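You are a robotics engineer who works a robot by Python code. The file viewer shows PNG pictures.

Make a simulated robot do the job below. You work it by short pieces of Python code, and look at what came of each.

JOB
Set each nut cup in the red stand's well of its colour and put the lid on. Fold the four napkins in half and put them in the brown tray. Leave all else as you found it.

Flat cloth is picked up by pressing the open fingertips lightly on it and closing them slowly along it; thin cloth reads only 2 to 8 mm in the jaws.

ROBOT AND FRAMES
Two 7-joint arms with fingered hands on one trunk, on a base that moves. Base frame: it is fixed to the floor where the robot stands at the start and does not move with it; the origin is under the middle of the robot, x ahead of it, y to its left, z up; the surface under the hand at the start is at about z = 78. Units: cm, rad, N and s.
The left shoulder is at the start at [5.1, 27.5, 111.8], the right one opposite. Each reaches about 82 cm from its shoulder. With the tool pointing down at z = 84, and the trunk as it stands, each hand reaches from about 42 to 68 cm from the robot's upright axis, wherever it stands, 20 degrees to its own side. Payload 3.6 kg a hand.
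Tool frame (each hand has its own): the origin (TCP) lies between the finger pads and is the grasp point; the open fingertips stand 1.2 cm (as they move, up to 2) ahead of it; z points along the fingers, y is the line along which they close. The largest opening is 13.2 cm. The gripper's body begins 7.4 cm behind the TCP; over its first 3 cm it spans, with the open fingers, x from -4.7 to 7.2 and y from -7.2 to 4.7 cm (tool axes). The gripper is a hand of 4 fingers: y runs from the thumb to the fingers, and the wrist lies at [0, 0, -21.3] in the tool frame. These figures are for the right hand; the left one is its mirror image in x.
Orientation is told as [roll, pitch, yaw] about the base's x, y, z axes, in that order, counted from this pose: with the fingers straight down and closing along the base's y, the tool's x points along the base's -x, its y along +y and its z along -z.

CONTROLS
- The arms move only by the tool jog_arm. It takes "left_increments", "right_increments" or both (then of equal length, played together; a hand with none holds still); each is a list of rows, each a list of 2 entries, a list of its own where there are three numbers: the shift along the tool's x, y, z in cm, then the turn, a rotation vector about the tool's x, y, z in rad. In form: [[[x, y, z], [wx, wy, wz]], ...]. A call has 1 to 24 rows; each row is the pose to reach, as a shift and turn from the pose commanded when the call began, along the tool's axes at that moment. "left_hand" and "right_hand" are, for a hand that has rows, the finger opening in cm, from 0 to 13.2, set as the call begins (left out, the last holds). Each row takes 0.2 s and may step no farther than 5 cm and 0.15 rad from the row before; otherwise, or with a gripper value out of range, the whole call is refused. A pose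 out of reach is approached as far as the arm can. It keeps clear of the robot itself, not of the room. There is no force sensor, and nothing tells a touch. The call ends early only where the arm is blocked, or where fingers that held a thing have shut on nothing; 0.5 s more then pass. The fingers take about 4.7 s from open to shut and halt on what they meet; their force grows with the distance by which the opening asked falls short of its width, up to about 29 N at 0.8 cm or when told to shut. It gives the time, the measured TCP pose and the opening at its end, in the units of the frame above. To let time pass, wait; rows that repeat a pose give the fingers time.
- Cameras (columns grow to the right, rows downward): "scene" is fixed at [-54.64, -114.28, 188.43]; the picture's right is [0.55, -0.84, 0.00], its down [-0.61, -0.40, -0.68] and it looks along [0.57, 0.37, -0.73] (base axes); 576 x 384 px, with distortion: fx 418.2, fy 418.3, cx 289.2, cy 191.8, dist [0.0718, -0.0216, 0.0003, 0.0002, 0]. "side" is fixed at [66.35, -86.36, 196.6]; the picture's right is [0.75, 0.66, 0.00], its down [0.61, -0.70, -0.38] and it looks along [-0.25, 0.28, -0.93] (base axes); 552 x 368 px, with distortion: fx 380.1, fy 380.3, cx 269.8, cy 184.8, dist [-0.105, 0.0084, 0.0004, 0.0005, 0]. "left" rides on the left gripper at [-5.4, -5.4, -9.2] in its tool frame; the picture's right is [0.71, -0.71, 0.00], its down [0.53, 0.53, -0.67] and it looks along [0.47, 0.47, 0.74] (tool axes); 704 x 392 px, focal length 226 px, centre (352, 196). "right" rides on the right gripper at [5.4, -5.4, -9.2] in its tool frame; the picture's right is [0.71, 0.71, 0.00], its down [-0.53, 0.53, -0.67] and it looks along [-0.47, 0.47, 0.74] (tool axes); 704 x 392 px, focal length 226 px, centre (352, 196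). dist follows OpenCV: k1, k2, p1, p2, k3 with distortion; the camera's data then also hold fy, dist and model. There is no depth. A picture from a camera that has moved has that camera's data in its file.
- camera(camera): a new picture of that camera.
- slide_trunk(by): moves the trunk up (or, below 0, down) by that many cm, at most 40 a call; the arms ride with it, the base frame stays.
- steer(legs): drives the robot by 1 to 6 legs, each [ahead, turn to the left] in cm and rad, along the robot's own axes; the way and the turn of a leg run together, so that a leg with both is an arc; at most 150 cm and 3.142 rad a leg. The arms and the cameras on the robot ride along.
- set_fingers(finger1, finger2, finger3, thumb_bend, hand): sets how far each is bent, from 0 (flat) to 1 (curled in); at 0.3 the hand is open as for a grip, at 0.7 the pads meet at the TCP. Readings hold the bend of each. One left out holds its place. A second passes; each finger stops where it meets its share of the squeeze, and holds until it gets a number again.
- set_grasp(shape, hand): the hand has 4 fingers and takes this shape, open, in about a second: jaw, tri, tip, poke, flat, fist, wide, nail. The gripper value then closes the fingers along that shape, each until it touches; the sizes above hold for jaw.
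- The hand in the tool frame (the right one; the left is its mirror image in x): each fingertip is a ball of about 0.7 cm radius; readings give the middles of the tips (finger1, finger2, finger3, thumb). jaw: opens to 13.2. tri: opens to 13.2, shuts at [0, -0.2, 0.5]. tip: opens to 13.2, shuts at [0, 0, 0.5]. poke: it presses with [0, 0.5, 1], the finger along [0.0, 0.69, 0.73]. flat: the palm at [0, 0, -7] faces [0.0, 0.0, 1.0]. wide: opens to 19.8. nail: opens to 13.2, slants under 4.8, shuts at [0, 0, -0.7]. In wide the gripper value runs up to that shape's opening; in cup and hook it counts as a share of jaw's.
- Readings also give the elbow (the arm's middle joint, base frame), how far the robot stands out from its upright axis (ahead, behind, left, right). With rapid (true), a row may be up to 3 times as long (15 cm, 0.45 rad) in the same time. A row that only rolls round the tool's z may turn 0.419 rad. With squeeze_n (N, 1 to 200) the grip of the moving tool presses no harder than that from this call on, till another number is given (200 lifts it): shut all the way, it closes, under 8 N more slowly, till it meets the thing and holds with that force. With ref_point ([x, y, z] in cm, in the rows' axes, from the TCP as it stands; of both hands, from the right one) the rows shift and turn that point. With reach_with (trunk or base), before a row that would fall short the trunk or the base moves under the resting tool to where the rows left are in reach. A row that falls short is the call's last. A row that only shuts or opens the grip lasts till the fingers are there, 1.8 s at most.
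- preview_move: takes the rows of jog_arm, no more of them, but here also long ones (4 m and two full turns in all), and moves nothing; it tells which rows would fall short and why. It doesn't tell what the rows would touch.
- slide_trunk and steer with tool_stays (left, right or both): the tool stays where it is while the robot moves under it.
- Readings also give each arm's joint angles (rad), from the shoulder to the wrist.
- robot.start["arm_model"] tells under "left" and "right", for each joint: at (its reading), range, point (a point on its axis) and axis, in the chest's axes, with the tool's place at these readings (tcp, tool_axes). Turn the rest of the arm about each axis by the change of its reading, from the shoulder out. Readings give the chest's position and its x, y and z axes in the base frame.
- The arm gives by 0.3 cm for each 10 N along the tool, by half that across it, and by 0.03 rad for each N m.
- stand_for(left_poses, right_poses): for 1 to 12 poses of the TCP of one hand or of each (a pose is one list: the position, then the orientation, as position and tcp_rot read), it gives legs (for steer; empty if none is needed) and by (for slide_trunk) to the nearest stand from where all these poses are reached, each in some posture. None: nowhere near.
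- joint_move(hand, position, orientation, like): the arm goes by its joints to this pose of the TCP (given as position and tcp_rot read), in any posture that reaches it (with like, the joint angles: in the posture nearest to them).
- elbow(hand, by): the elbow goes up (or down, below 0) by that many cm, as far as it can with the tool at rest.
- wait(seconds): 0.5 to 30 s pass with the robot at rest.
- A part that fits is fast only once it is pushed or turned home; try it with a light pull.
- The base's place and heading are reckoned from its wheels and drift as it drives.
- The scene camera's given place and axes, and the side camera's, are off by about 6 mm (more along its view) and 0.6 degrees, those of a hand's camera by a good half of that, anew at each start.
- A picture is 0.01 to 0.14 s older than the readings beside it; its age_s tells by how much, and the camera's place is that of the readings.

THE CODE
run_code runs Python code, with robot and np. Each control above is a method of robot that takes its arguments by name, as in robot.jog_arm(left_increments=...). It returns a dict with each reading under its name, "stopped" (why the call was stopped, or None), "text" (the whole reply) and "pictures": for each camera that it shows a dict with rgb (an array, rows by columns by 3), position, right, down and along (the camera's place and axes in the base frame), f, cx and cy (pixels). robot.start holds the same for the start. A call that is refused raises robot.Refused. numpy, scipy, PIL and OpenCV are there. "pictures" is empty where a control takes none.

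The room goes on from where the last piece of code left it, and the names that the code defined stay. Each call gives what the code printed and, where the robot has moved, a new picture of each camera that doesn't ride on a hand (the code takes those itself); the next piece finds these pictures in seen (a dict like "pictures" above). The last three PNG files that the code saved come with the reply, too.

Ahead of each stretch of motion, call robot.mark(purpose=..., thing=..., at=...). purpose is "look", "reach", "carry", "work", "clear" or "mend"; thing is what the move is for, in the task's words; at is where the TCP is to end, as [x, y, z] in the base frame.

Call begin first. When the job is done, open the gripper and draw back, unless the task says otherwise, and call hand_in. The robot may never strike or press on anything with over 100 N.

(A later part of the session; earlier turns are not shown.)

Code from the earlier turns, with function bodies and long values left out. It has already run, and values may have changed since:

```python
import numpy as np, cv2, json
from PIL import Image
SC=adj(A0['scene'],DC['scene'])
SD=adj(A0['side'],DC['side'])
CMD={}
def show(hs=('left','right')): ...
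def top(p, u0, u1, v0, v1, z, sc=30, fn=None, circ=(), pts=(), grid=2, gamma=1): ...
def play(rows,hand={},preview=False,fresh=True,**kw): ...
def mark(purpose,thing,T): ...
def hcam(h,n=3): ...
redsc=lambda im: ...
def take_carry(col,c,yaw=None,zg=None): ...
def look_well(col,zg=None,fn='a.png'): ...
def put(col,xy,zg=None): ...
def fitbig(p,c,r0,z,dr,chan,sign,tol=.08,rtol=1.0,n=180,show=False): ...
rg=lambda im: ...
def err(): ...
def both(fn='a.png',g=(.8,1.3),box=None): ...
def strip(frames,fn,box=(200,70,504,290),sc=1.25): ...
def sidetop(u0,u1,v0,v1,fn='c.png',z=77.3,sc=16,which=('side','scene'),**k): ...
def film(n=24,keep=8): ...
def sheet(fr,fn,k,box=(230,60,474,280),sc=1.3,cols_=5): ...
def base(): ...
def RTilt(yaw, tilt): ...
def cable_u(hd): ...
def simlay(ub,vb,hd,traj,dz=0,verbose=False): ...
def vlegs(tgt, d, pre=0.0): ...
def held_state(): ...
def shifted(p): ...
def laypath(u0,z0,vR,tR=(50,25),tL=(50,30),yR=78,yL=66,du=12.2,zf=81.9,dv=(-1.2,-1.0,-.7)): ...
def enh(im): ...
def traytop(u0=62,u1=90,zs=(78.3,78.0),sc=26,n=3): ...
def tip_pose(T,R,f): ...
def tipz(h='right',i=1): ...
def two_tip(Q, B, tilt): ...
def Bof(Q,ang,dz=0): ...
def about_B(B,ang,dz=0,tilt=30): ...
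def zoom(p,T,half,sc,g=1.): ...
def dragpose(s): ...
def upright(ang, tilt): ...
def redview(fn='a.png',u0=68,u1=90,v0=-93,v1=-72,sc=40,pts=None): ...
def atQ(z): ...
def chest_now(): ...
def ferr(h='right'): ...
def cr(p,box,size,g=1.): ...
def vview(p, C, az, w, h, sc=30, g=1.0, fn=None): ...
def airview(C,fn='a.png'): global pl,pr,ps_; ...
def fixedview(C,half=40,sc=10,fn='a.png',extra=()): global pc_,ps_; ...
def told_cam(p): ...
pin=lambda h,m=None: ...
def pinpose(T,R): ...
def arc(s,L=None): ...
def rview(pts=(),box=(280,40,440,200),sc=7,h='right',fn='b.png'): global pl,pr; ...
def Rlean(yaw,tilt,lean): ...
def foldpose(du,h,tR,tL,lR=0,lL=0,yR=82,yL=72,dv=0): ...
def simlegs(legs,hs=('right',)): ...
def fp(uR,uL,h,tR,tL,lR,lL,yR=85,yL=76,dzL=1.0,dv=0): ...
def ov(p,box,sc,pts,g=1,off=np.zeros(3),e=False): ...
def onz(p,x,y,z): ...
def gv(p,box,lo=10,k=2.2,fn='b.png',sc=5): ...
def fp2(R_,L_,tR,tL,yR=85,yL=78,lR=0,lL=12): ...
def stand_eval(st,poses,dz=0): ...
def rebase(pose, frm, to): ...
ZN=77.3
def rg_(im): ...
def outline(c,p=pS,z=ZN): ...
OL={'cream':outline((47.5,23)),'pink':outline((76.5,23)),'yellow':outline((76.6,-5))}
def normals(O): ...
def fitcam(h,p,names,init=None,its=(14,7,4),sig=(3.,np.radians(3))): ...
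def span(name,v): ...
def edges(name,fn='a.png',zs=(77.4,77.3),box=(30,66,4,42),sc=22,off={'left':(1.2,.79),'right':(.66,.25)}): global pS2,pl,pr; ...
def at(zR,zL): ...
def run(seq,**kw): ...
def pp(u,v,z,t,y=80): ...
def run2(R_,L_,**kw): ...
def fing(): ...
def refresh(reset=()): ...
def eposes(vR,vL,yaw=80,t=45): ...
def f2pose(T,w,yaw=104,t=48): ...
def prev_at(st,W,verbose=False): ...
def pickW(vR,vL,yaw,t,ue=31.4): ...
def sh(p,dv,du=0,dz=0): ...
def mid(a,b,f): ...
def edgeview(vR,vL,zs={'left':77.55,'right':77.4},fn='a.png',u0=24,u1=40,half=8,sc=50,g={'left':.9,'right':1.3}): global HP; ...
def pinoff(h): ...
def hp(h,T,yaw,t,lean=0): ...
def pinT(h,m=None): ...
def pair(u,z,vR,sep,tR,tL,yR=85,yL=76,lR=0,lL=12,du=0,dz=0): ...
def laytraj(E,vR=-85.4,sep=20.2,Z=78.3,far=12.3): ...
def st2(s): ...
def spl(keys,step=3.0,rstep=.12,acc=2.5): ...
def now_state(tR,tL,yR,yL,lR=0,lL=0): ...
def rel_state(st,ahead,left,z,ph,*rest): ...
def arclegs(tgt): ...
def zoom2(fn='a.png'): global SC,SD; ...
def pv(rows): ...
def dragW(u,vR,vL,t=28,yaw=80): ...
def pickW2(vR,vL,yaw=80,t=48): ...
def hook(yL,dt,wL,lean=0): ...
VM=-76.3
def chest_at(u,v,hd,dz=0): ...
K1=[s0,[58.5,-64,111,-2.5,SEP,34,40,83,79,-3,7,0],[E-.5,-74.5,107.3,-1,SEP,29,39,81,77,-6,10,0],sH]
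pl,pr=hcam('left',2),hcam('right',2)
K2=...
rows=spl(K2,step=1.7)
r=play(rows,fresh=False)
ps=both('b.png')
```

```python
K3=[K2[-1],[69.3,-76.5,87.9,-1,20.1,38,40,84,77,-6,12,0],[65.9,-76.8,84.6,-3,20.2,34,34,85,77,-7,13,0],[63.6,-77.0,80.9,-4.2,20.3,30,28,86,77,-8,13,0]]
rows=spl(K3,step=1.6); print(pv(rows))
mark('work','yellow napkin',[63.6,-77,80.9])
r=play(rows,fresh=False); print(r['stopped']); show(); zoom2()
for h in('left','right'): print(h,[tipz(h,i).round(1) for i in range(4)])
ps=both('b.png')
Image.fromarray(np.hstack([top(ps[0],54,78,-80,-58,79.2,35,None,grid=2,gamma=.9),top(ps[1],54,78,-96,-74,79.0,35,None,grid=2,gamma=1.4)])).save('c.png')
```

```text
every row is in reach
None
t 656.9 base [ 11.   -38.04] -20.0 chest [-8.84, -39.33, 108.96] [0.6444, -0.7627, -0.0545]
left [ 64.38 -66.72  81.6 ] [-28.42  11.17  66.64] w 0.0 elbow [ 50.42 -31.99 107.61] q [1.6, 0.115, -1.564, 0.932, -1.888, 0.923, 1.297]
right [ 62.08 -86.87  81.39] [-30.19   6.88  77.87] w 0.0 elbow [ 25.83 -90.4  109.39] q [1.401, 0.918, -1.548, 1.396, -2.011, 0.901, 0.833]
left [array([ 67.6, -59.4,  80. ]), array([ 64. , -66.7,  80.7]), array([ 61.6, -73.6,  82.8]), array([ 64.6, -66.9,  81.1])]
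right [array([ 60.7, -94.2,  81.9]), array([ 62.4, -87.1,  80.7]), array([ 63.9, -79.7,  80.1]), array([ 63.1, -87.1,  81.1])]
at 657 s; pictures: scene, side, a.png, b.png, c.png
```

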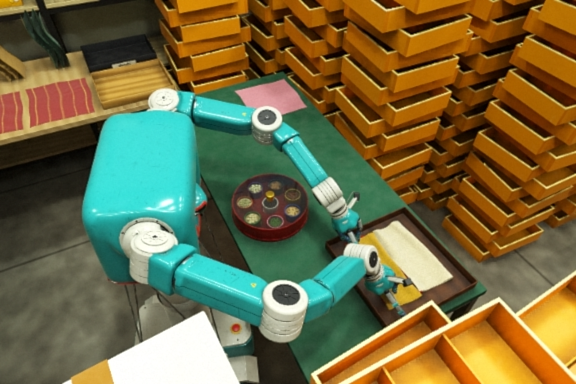

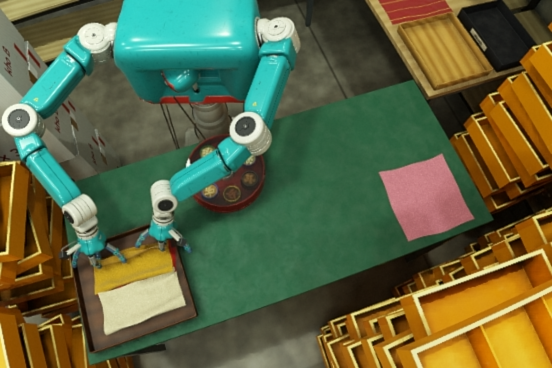

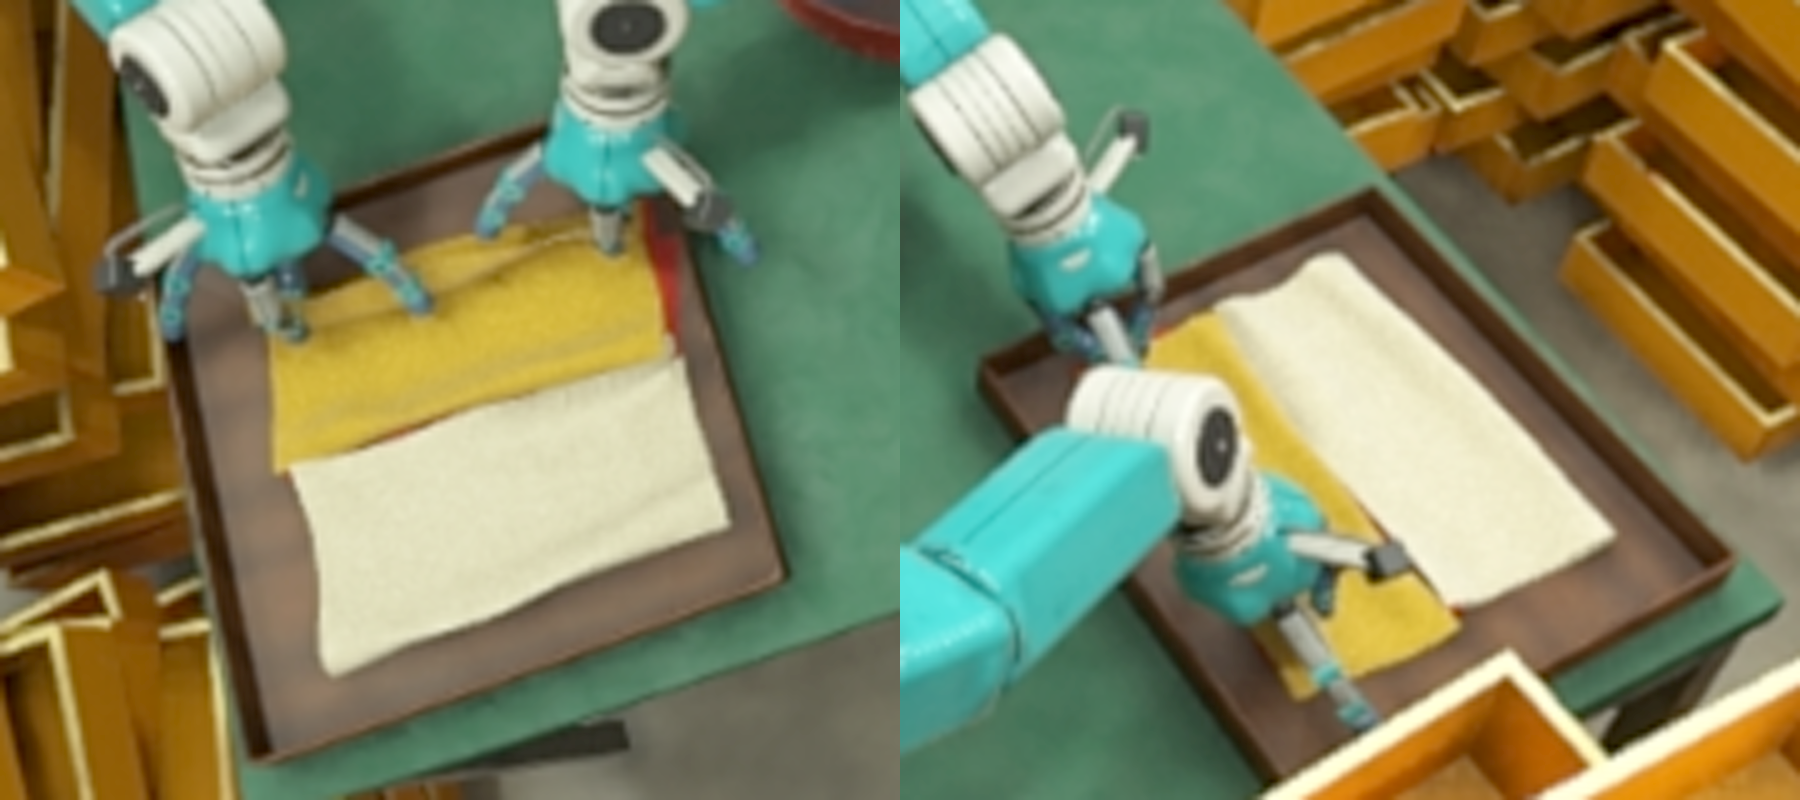

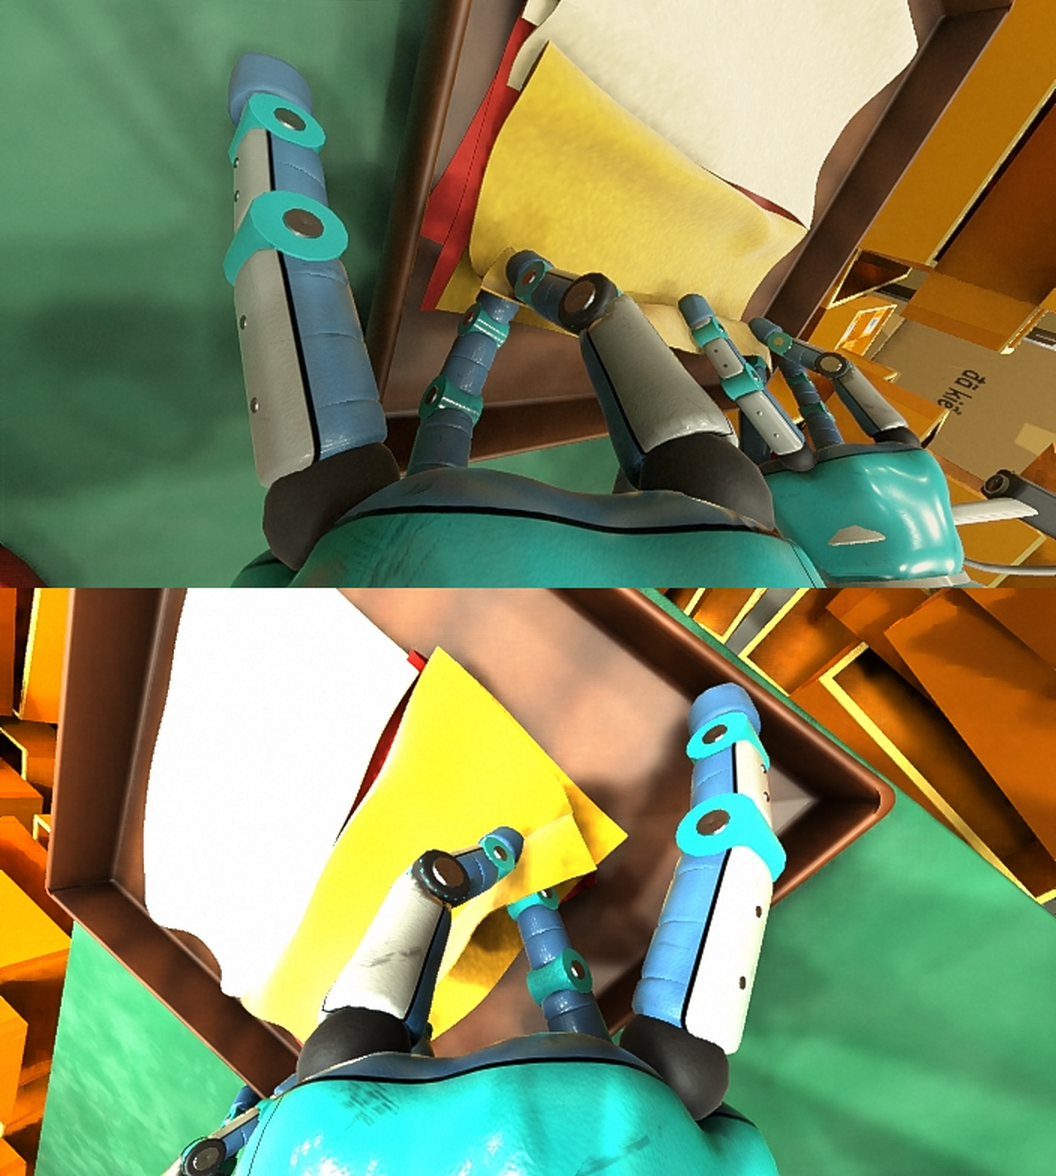

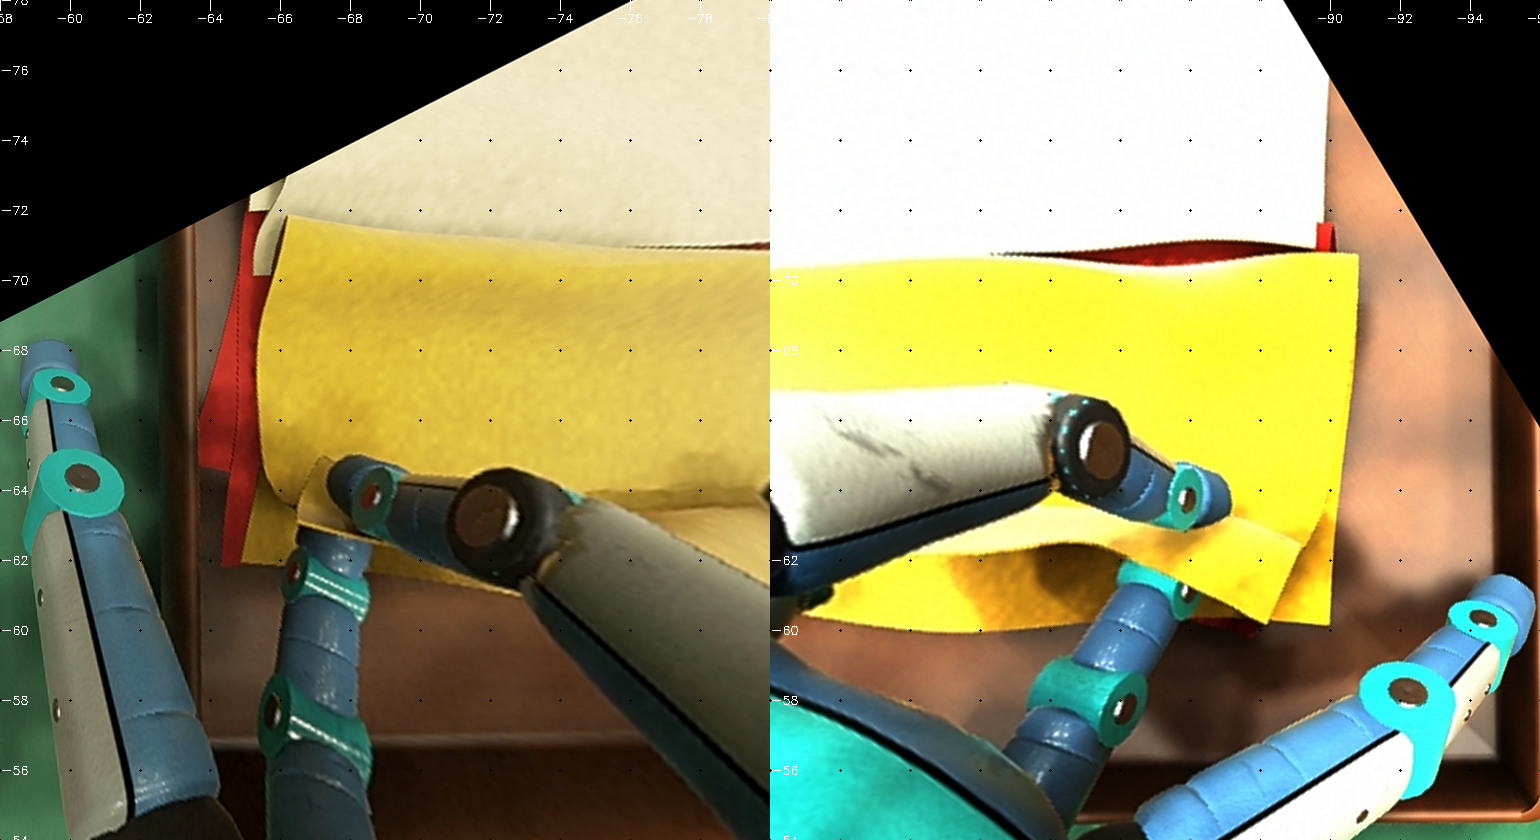

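```python
mark('clear','yellow napkin',[61,-77,82.6])
seq=[(0,0),(0.1,.1),(0.15,.25),(0,.4),(-.45,.5),(-1.1,.65),(-1.8,.85),(-2.3,1.15),(-2.5,1.6)]
rows={h:[sh(CMD[h],0,du,dz) for du,dz in seq] for h in('left','right')}
r=play(rows,hand={'left':2.6,'right':2.6},fresh=False); print(r['stopped']); show(); zoom2()
for h in('left','right'): print(h,[tipz(h,i).round(1) for i in range(4)])
ps=both('b.png')
Image.fromarray(np.hstack([top(ps[0],54,78,-80,-58,79.2,35,None,grid=2,gamma=.9),top(ps[1],54,78,-96,-74,79.0,35,None,grid=2,gamma=1.4)])).save('c.png')
```

```text
None
t 659.8 base [ 11.   -38.04] -20.0 chest [-8.83, -39.33, 108.96] [0.6444, -0.7628, -0.0545]
left [ 61.96 -66.73  83.24] [-28.42  11.17  66.64] w 2.72 elbow [ 50.92 -31.47 109.19] q [1.641, 0.15, -1.564, 1.066, -1.918, 0.97, 1.408]
right [ 59.61 -86.87  82.98] [-30.19   6.82  77.76] w 2.75 elbow [ 23.71 -91.95 110.71] q [1.41, 1.011, -1.539, 1.541, -2.033, 0.935, 0.887]
left [array([ 65.3, -58.4,  81.9]), array([ 60.4, -66.4,  81.9]), array([ 57.9, -75. ,  85.9]), array([ 63.9, -67.4,  83.7])]
right [array([ 57.2, -96. ,  85. ]), array([ 58.2, -86.7,  81.6]), array([ 61.3, -77.3,  82.6]), array([ 61.6, -87.2,  83.6])]
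at 660 s; pictures: scene, side, a.png, b.png, c.png
```

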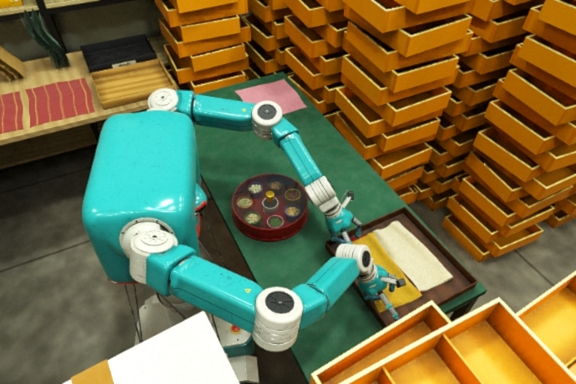

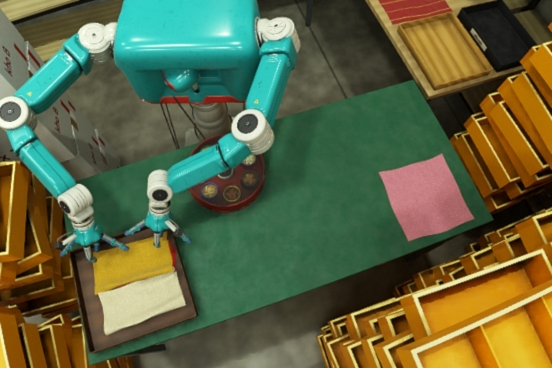

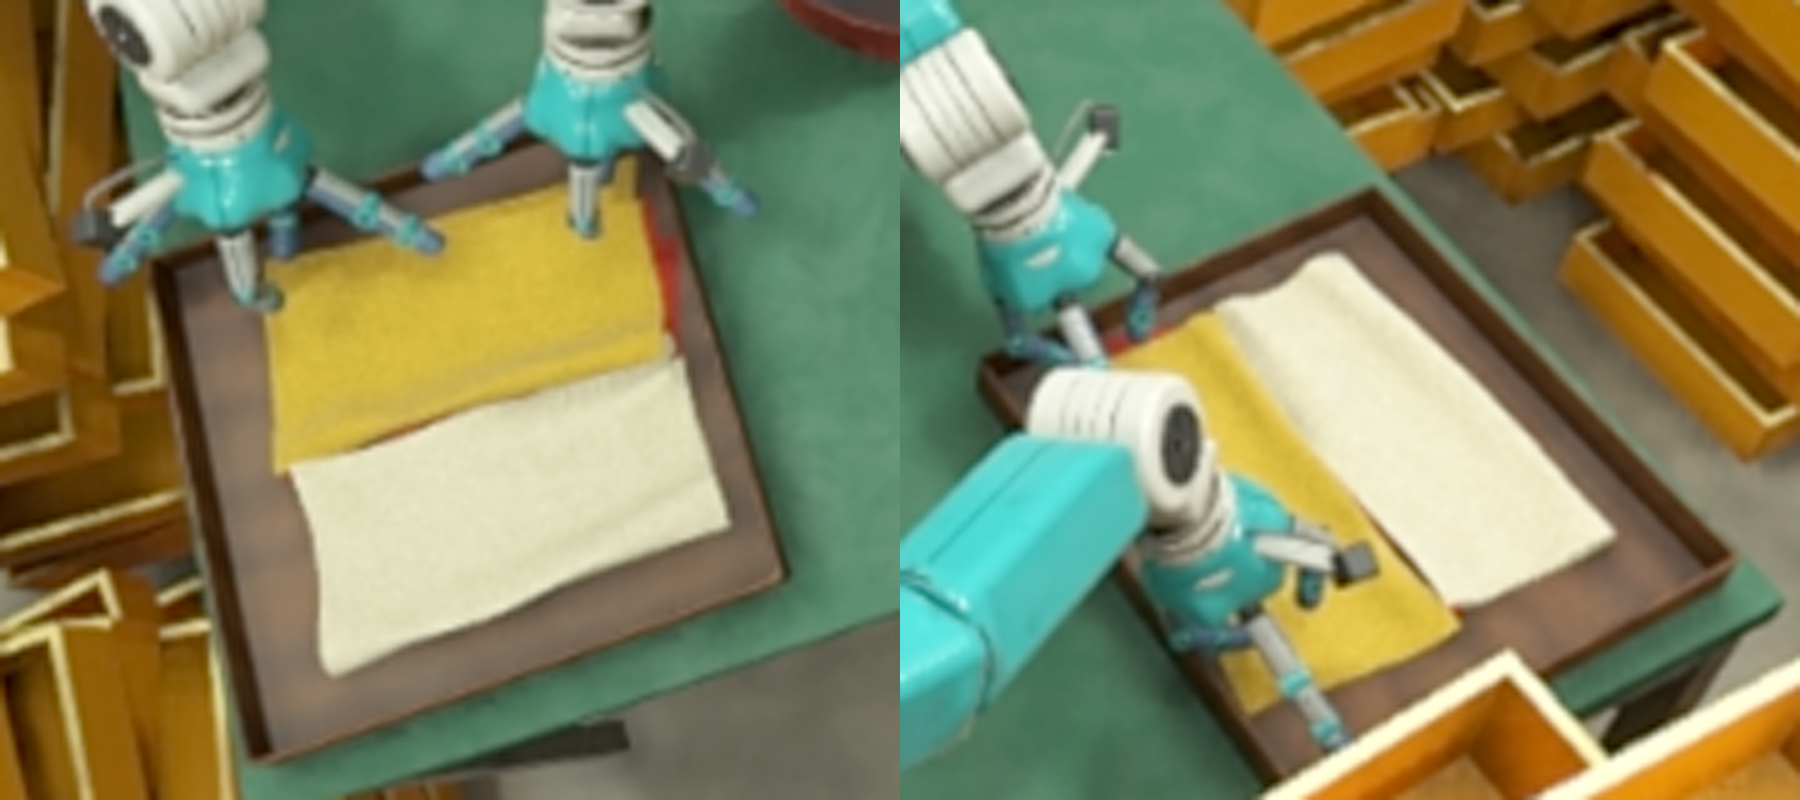

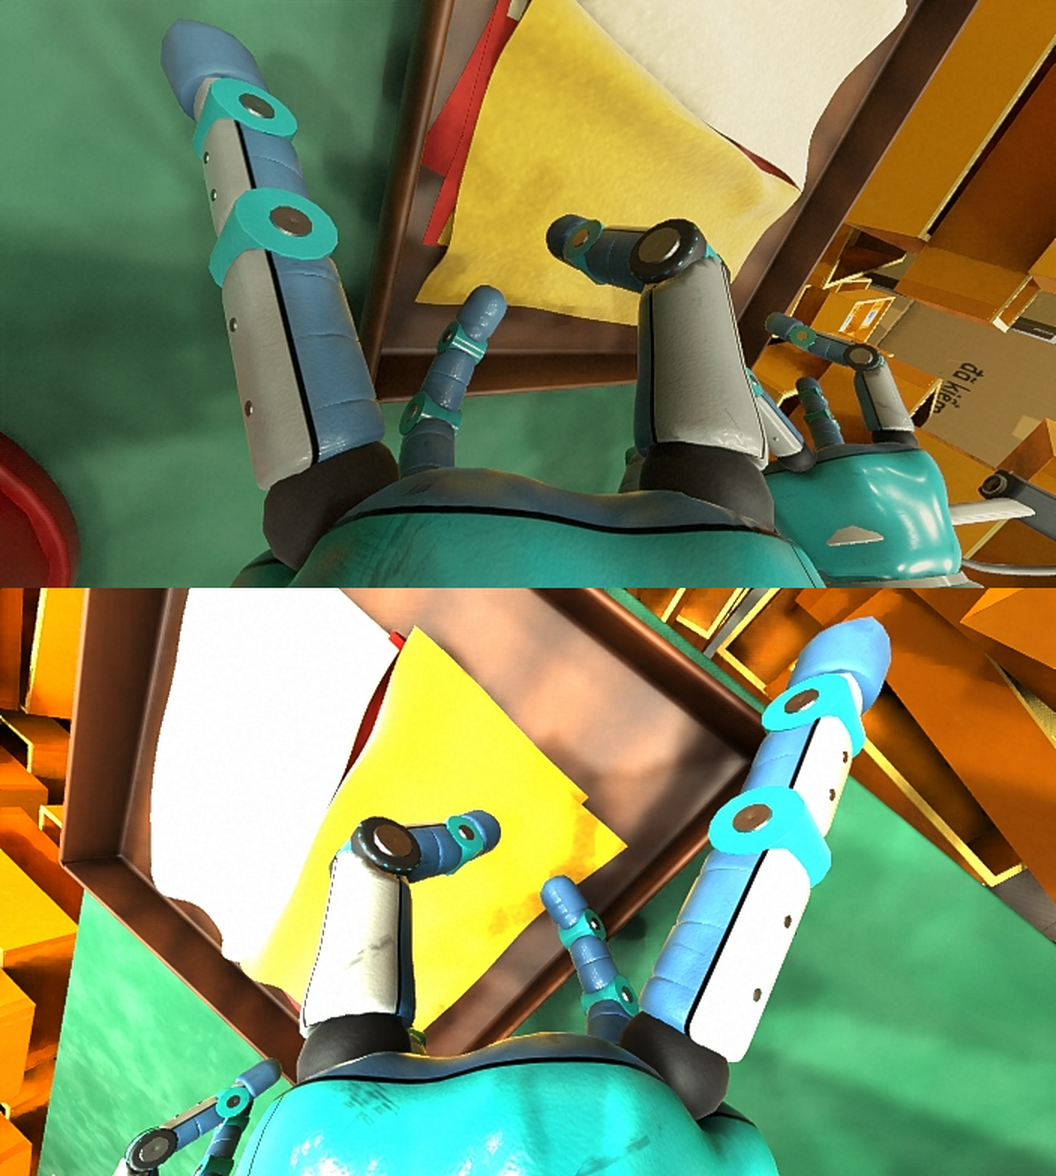

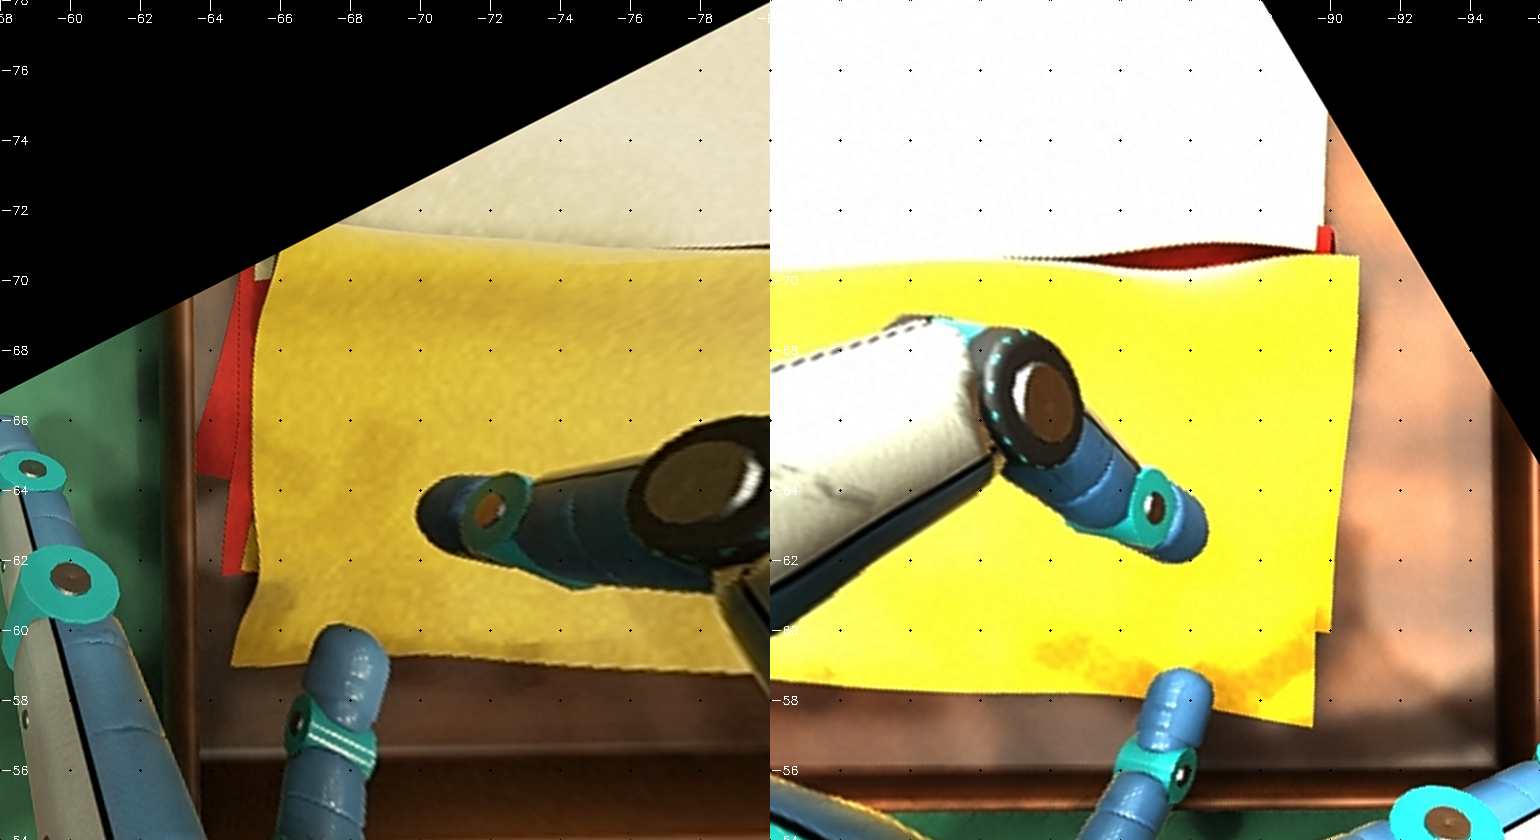

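```python
Image.fromarray(np.hstack([top(SD,56,96,2,46,77.3,20,None,grid=4),top(SC,56,96,2,46,77.3,20,None,grid=4)])).save('a.png')
print(OL,ZN)
```

```text
{'cream': array([[60.98, 23.  , 77.3 ],
       [60.98, 23.24, 77.3 ],
       [60.97, 23.47, 77.3 ],
       ...,
       [60.88, 22.3 , 77.3 ],
       [60.89, 22.53, 77.3 ],
       [60.94, 22.77, 77.3 ]], shape=(360, 3)), 'pink': array([[90.1 , 23.  , 77.3 ],
       [90.1 , 23.24, 77.3 ],
       [90.09, 23.47, 77.3 ],
       ...,
       [90.08, 22.29, 77.3 ],
       [90.09, 22.53, 77.3 ],
       [90.1 , 22.76, 77.3 ]], shape=(360, 3)), 'yellow': array([[90.12, -5.  , 77.3 ],
       [90.12, -4.76, 77.3 ],
       [90.11, -4.53, 77.3 ],
       ...,
       [90.1 , -5.71, 77.3 ],
       [90.11, -5.47, 77.3 ],
       [90.12, -5.24, 77.3 ]], shape=(360, 3))} 77.3
at 660 s; pictures: a.png
```

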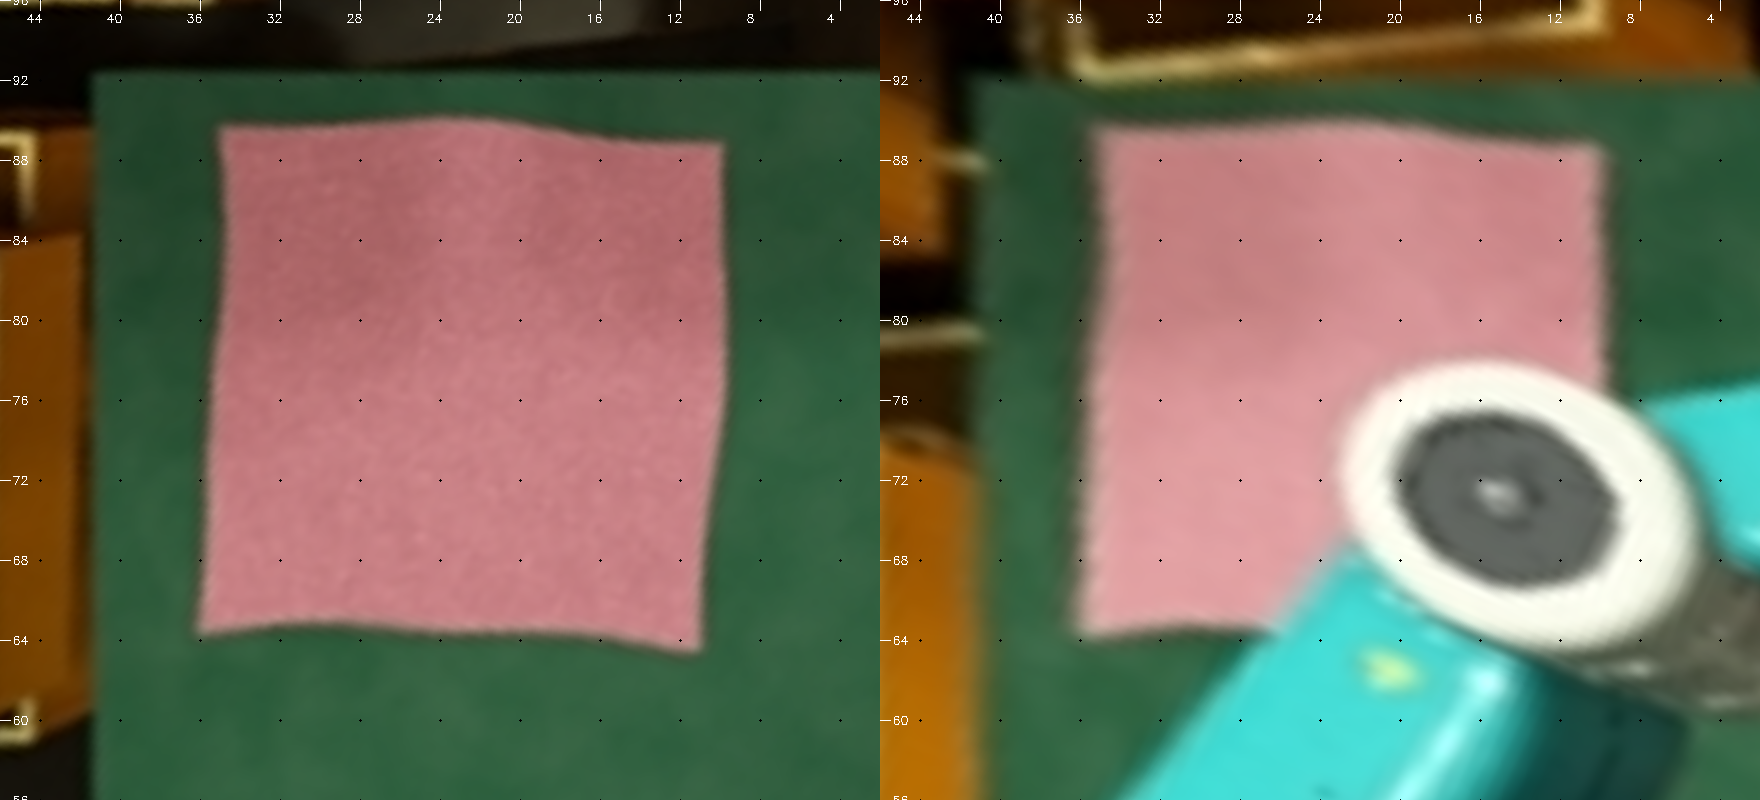

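```python
a=cv2.resize(SD['rgb'][0:300,352:552],None,fx=3.5,fy=3.5,interpolation=cv2.INTER_CUBIC);b_=cv2.resize(SC['rgb'][0:150,100:340],None,fx=5,fy=5,interpolation=cv2.INTER_CUBIC)
im=np.zeros((1050,1900,3),np.uint8);im[:,:700]=a;im[:750,700:]=b_
Image.fromarray((255*(im/255.)**.75).astype(np.uint8)).save('a.png')
for ub,vb in((7,11),(7,7),(9,7),(9,3),(7,3)):
    W={h:[f2pose([66,v,90],5.6,77,28),f2pose([70,v,78.2],5.6,77,28)] for h,v in(('right',13.3),('left',30.8))}
    print(ub,vb);print(simlay(ub,vb,0,W,verbose=True))
```

```text
7 11
right [68.78 12.66 92.08] 0.0 [ 1.73  0.18 -1.4   0.91 -1.91  1.37  1.35] [ 42.48  -8.76 112.63]
right [72.78 12.66 80.28] 0.95 [ 1.57 -0.23 -1.44  0.08 -1.89  1.06  0.97] [ 37.33   0.85 104.48]
left [68.78 30.16 92.08] 0.0 [ 1.66  0.92 -1.58  1.53 -1.72  0.99  0.82] [ 39.36  52.86 116.57]
left [72.78 30.16 80.28] 0.0 [ 1.47  0.71 -1.63  1.21 -1.78  0.8   0.73] [ 41.55  49.01 109.12]
{'right': (np.float64(0.95), array([0.91, 0.08]), np.float64(-8.8)), 'left': (np.float64(0.0), array([1.53, 1.21]), np.float64(49.0))}
7 7
right [68.78 12.66 92.08] 0.0 [ 1.76 -0.   -1.38  0.64 -1.9   1.35  1.27] [ 40.53  -7.31 112.01]
right [72.78 12.66 80.28] 3.41 [ 1.57 -0.15 -1.51  0.35 -1.93  1.12  1.18] [ 38.71  -5.2  104.79]
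left [68.78 30.16 92.08] 0.0 [ 1.64  1.01 -1.58  1.55 -1.69  0.96  0.74] [ 37.9   51.31 116.68]
left [72.78 30.16 80.28] 0.0 [ 1.45  0.8  -1.63  1.23 -1.74  0.77  0.65] [ 40.58  47.48 109.38]
{'right': (np.float64(3.41), array([0.64, 0.35]), np.float64(-7.3)), 'left': (np.float64(0.0), array([1.55, 1.23]), np.float64(47.5))}
9 7
right [68.78 12.66 92.08] 0.0 [ 1.75  0.07 -1.39  0.83 -1.92  1.4   1.39] [ 43.4   -9.4  112.44]
right [72.78 12.66 80.28] 1.61 [ 1.59 -0.31 -1.44  0.05 -1.91  1.08  1.03] [ 37.7   -1.06 104.42]
left [68.78 30.16 92.08] 0.0 [ 1.66  1.05 -1.6   1.65 -1.72  0.96  0.81] [ 39.06  52.34 117.29]
left [72.78 30.16 80.28] 0.0 [ 1.47  0.85 -1.66  1.36 -1.81  0.77  0.75] [ 41.95  48.84 110.18]
{'right': (np.float64(1.61), array([0.83, 0.05]), np.float64(-9.4)), 'left': (np.float64(0.0), array([1.65, 1.36]), np.float64(48.8))}
9 3
right [68.78 12.66 92.08] 0.0 [ 1.81 -0.16 -1.36  0.45 -1.9   1.36  1.24] [ 40.    -6.88 111.62]
right [72.78 12.66 80.28] 4.15 [ 1.6  -0.36 -1.47  0.05 -1.92  1.1   1.09] [ 36.68  -3.97 104.19]
left [68.78 30.16 92.08] 0.0 [ 1.64  1.14 -1.61  1.65 -1.68  0.93  0.71] [ 37.37  50.48 117.34]
left [72.78 30.16 80.28] 0.0 [ 1.44  0.93 -1.66  1.36 -1.76  0.73  0.65] [ 40.75  47.   110.4 ]
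{'right': (np.float64(4.15), array([0.45, 0.05]), np.float64(-6.9)), 'left': (np.float64(0.0), array([1.65, 1.36]), np.float64(47.0))}
7 3
right [68.78 12.66 92.08] 1.1 [ 1.83 -0.29 -1.36  0.12 -1.85  1.29  1.05] [ 35.39  -3.58 110.79]
right [72.78 12.66 80.28] 5.56 [ 1.59 -0.31 -1.53  0.12 -1.86  1.09  1.1 ] [ 35.76  -5.2  104.19]
left [68.78 30.16 92.08] 0.0 [ 1.62  1.09 -1.59  1.55 -1.65  0.93  0.64] [ 36.38  49.44 116.72]
left [72.78 30.16 80.28] 0.0 [ 1.43  0.87 -1.63  1.23 -1.69  0.75  0.55] [ 39.52  45.64 109.55]
{'right': (np.float64(5.56), array([0.12, 0.12]), np.float64(-5.2)), 'left': (np.float64(0.0), array([1.55, 1.23]), np.float64(45.6))}
at 660 s; pictures: a.png
```

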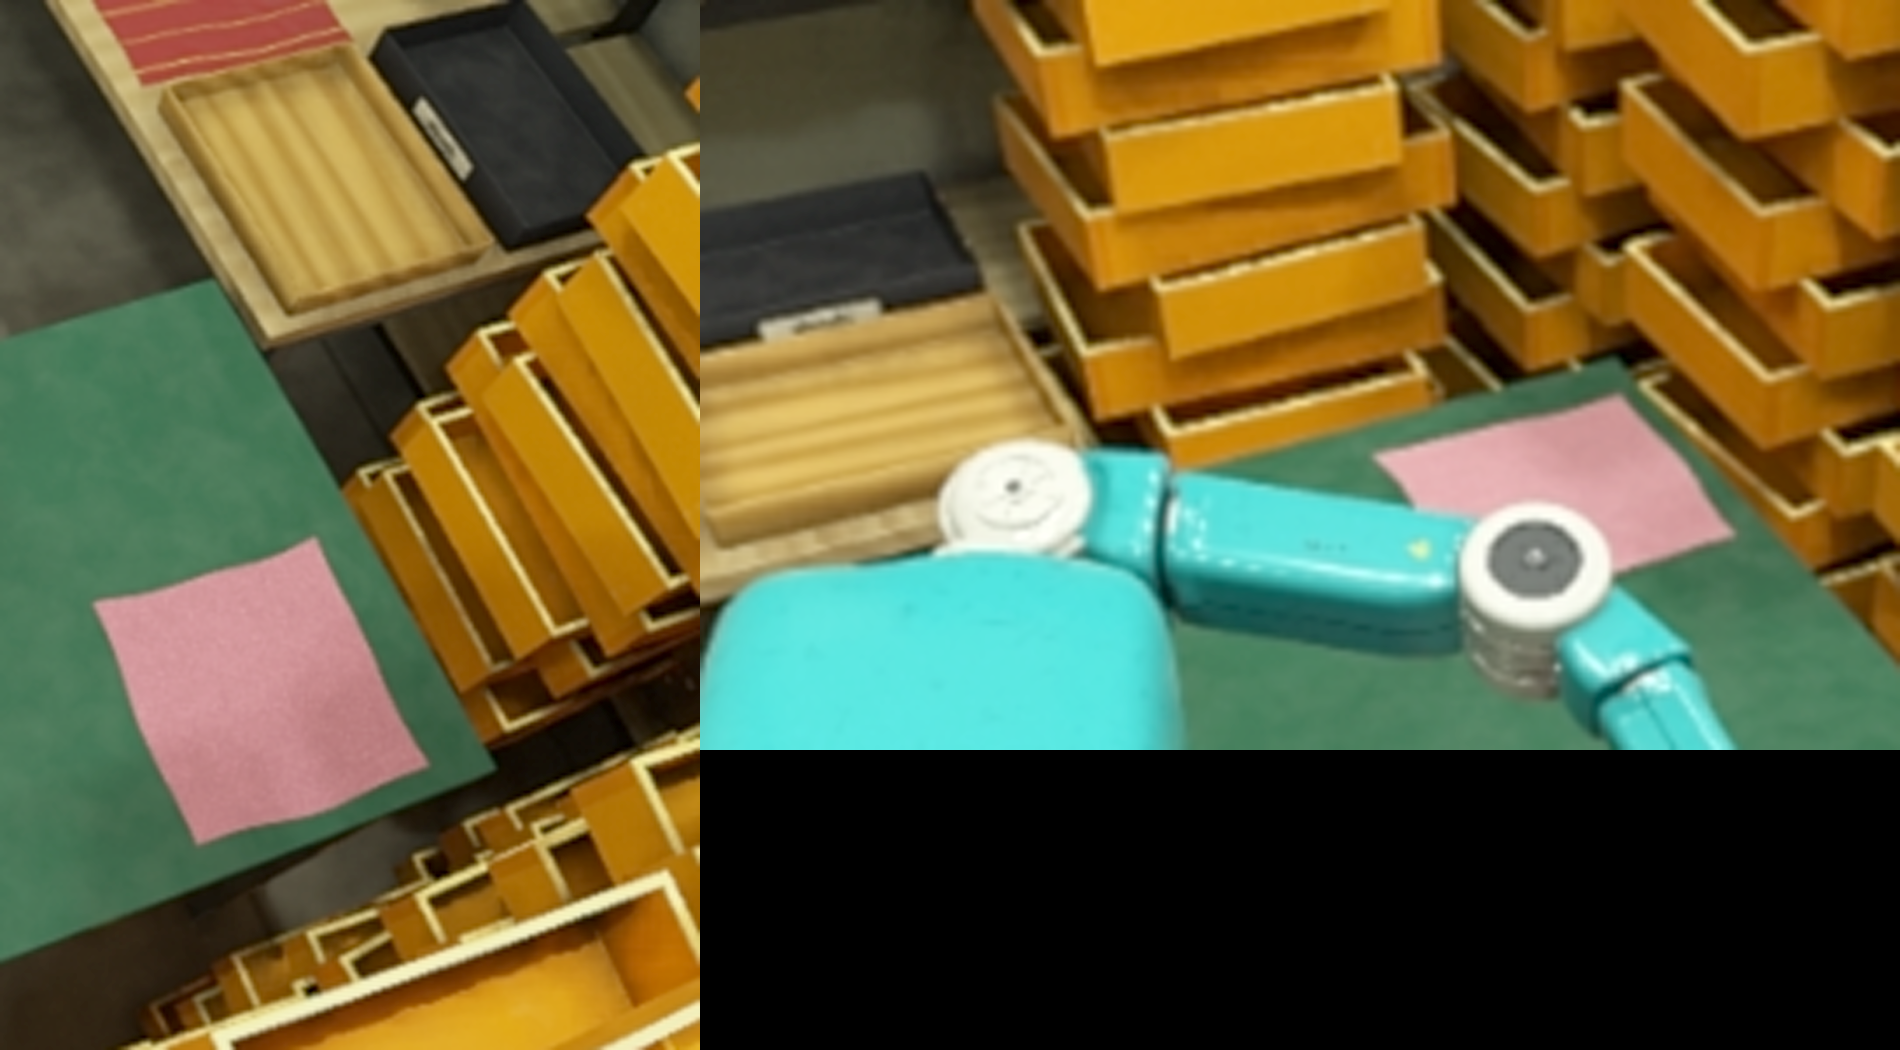

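```python
def tri2(p1,x1,p2,x2):
    a0,a1=onz(p1,*x1,70),onz(p1,*x1,130);b0,b1=onz(p2,*x2,70),onz(p2,*x2,130)
    A=np.c_[a1-a0,-(b1-b0)];t=np.linalg.lstsq(A,b0-a0,rcond=None)[0];pa=a0+t[0]*(a1-a0);pb=b0+t[1]*(b1-b0);return ((pa+pb)/2).round(1),round(np.linalg.norm(pa-pb),1)
sc_pts={'A':(1085,350),'Abot':(1097,418),'B':(1085,215),'Bbot':(1097,290),'C':(1042,48),'Cbot':(1055,138),'a':(1152,283),'abot':(1170,358),'b':(1103,128),'bbot':(1117,210),'z':(1152,405),'cbot':(1097,65)}
sd_pts={'1':(345,487),'1t':(360,467),'2':(392,437),'2t':(418,403),'3':(447,368),'3t':(480,330),'4':(510,315),'4t':(545,272),'5':(588,215),'5t':(632,163),'i1':(388,467),'i2':(522,355),'i3':(603,253)}
for k,x in sc_pts.items():
    out=[]
    for j,y in sd_pts.items():
        P_,d=tri2(SC,((x[0]-700)/5+100,x[1]/5),SD,(y[0]/3.5+352,y[1]/3.5))
        if d<1.5: out.append((j,P_.tolist(),d))
    print(k,out)
```

```text
A [('3t', [46.6, 70.4, 74.1], np.float64(0.2)), ('i2', [48.5, 79.2, 68.6], np.float64(0.6))]
Abot [('3', [46.4, 70.7, 66.1], np.float64(0.0))]
B [('4t', [48.9, 68.1, 89.0], np.float64(0.1))]
Bbot [('4', [48.8, 68.9, 80.8], np.float64(0.0))]
C [('5t', [48.2, 68.4, 104.8], np.float64(0.2))]
Cbot [('5', [47.8, 69.3, 96.3], np.float64(0.3))]
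a [('3t', [51.9, 59.4, 85.9], np.float64(0.6)), ('i2', [53.9, 66.8, 81.4], np.float64(0.1))]
abot [('3', [52.1, 59.4, 78.3], np.float64(1.4))]
b [('i3', [52.3, 67.9, 96.7], np.float64(0.3))]
bbot []
z []
cbot []
at 660 s; pictures: none, as the robot has not moved
```

```python
b=base();s0=now_state(30,28,86-4.2,77-4.2,-8,13);print(np.round(s0,1))
s1=list(s0);s1[2]+=4;s1[0]-=.3
sT=rel_state(b,58,11,93,0,20.4,28,28,80,80,0,0,0);print(np.round(sT,1))
rows=spl([s0,s1,sT],step=3.5);print(len(rows['left']),pv(rows))
print([pinT('left',p).round(1).tolist() for p in rows['left']])
print(simlay(b[0],b[1],b[2],{h:rows[h][::2]+[rows[h][-1]] for h in rows}))
```

```text
[ 61.1 -77.   82.5  -4.2  20.3  30.   28.   86.   77.   -8.   13.    0. ]
[ 69.3 -47.5  93.  -20.   20.4  28.   28.   80.   80.    0.    0.    0. ]
13 every row is in reach
[[61.7, -66.9, 83.7], [61.6, -66.9, 86.1], [62.0, -65.5, 88.9], [63.0, -62.7, 90.4], [64.1, -59.7, 91.3], [65.2, -56.6, 91.8], [66.4, -53.5, 92.3], [67.6, -50.5, 92.6], [68.8, -47.4, 92.8], [70.1, -44.3, 92.9], [71.3, -41.3, 93.0], [72.3, -39.0, 93.0], [72.8, -37.9, 93.0]]
{'right': (np.float64(0.0), array([1.55, 1.61, 1.63, 1.6 , 1.51, 1.36, 1.25, 1.25]), np.float64(-92.0)), 'left': (np.float64(0.0), array([1.08, 1.19, 1.4 , 1.55, 1.65, 1.71, 1.73, 1.73]), np.float64(-31.4))}
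at 660 s; pictures: scene, side
```

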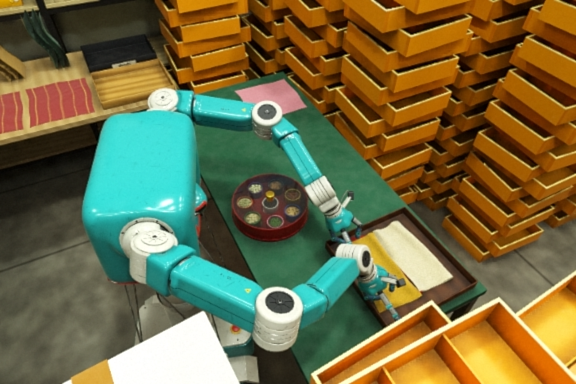

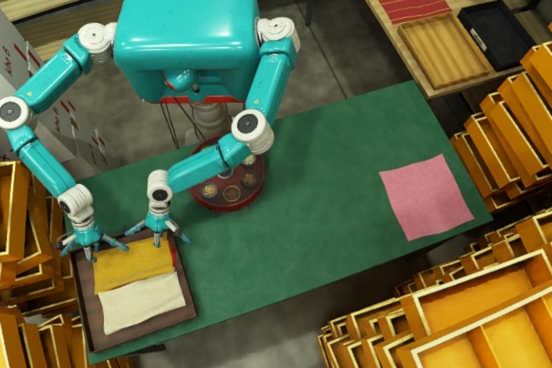

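```python
mark('clear','yellow napkin',sT[:3])
r=play(rows,hand={'left':5.6,'right':5.6},fresh=False); print(r['stopped']); show(); zoom2()
legs=vlegs((9,10,0),34,-8);print(legs);simlegs(legs,('right','left'))
```

```text
None
t 662.9 base [ 11.   -38.04] -20.0 chest [-8.85, -39.34, 108.95] [0.6443, -0.7628, -0.0545]
left [ 72.66 -37.93  93.67] [-28.02   0.17  60.17] w 5.64 elbow [ 54.55  -5.94 117.91] q [1.679, 1.051, -1.555, 1.738, -1.763, 1.049, 0.967]
right [ 65.08 -56.78  93.57] [-27.79  -0.06  59.88] w 5.61 elbow [ 36.69 -72.81 115.31] q [1.77, 0.335, -1.44, 1.262, -1.868, 1.41, 1.51]
cusp -20.0 -24.2 h0 99.4 arc 51.1 -99.4
[[-34.0, -0.13962634015954636], [0.0, 2.2230240149484266], [51.05478791014047, -1.734540231196743]]
-4.8 -31.7 -24.0 lim 13.3 [[18.4, -68.2, 115.3], [40.9, -2.7, 117.9]]
-20.0 -24.2 -28.0 lim 12.8 [[0.6, -62.2, 115.3], [27.6, 1.5, 117.9]]
-20.0 -24.2 35.7 lim 12.0 [[23.2, -22.6, 115.3], [-22.0, 29.8, 117.9]]
-20.0 -24.2 99.4 lim 16.8 [[-2.3, 15.2, 115.3], [-69.4, -2.0, 117.9]]
-13.4 -0.4 49.7 lim 11.1 [[28.1, 11.6, 115.3], [-28.4, 51.6, 117.9]]
9.0 10.0 0.0 lim 16.8 [[45.0, -13.9, 115.3], [39.0, 55.1, 117.9]]
at 663 s; pictures: scene, side, a.png
```

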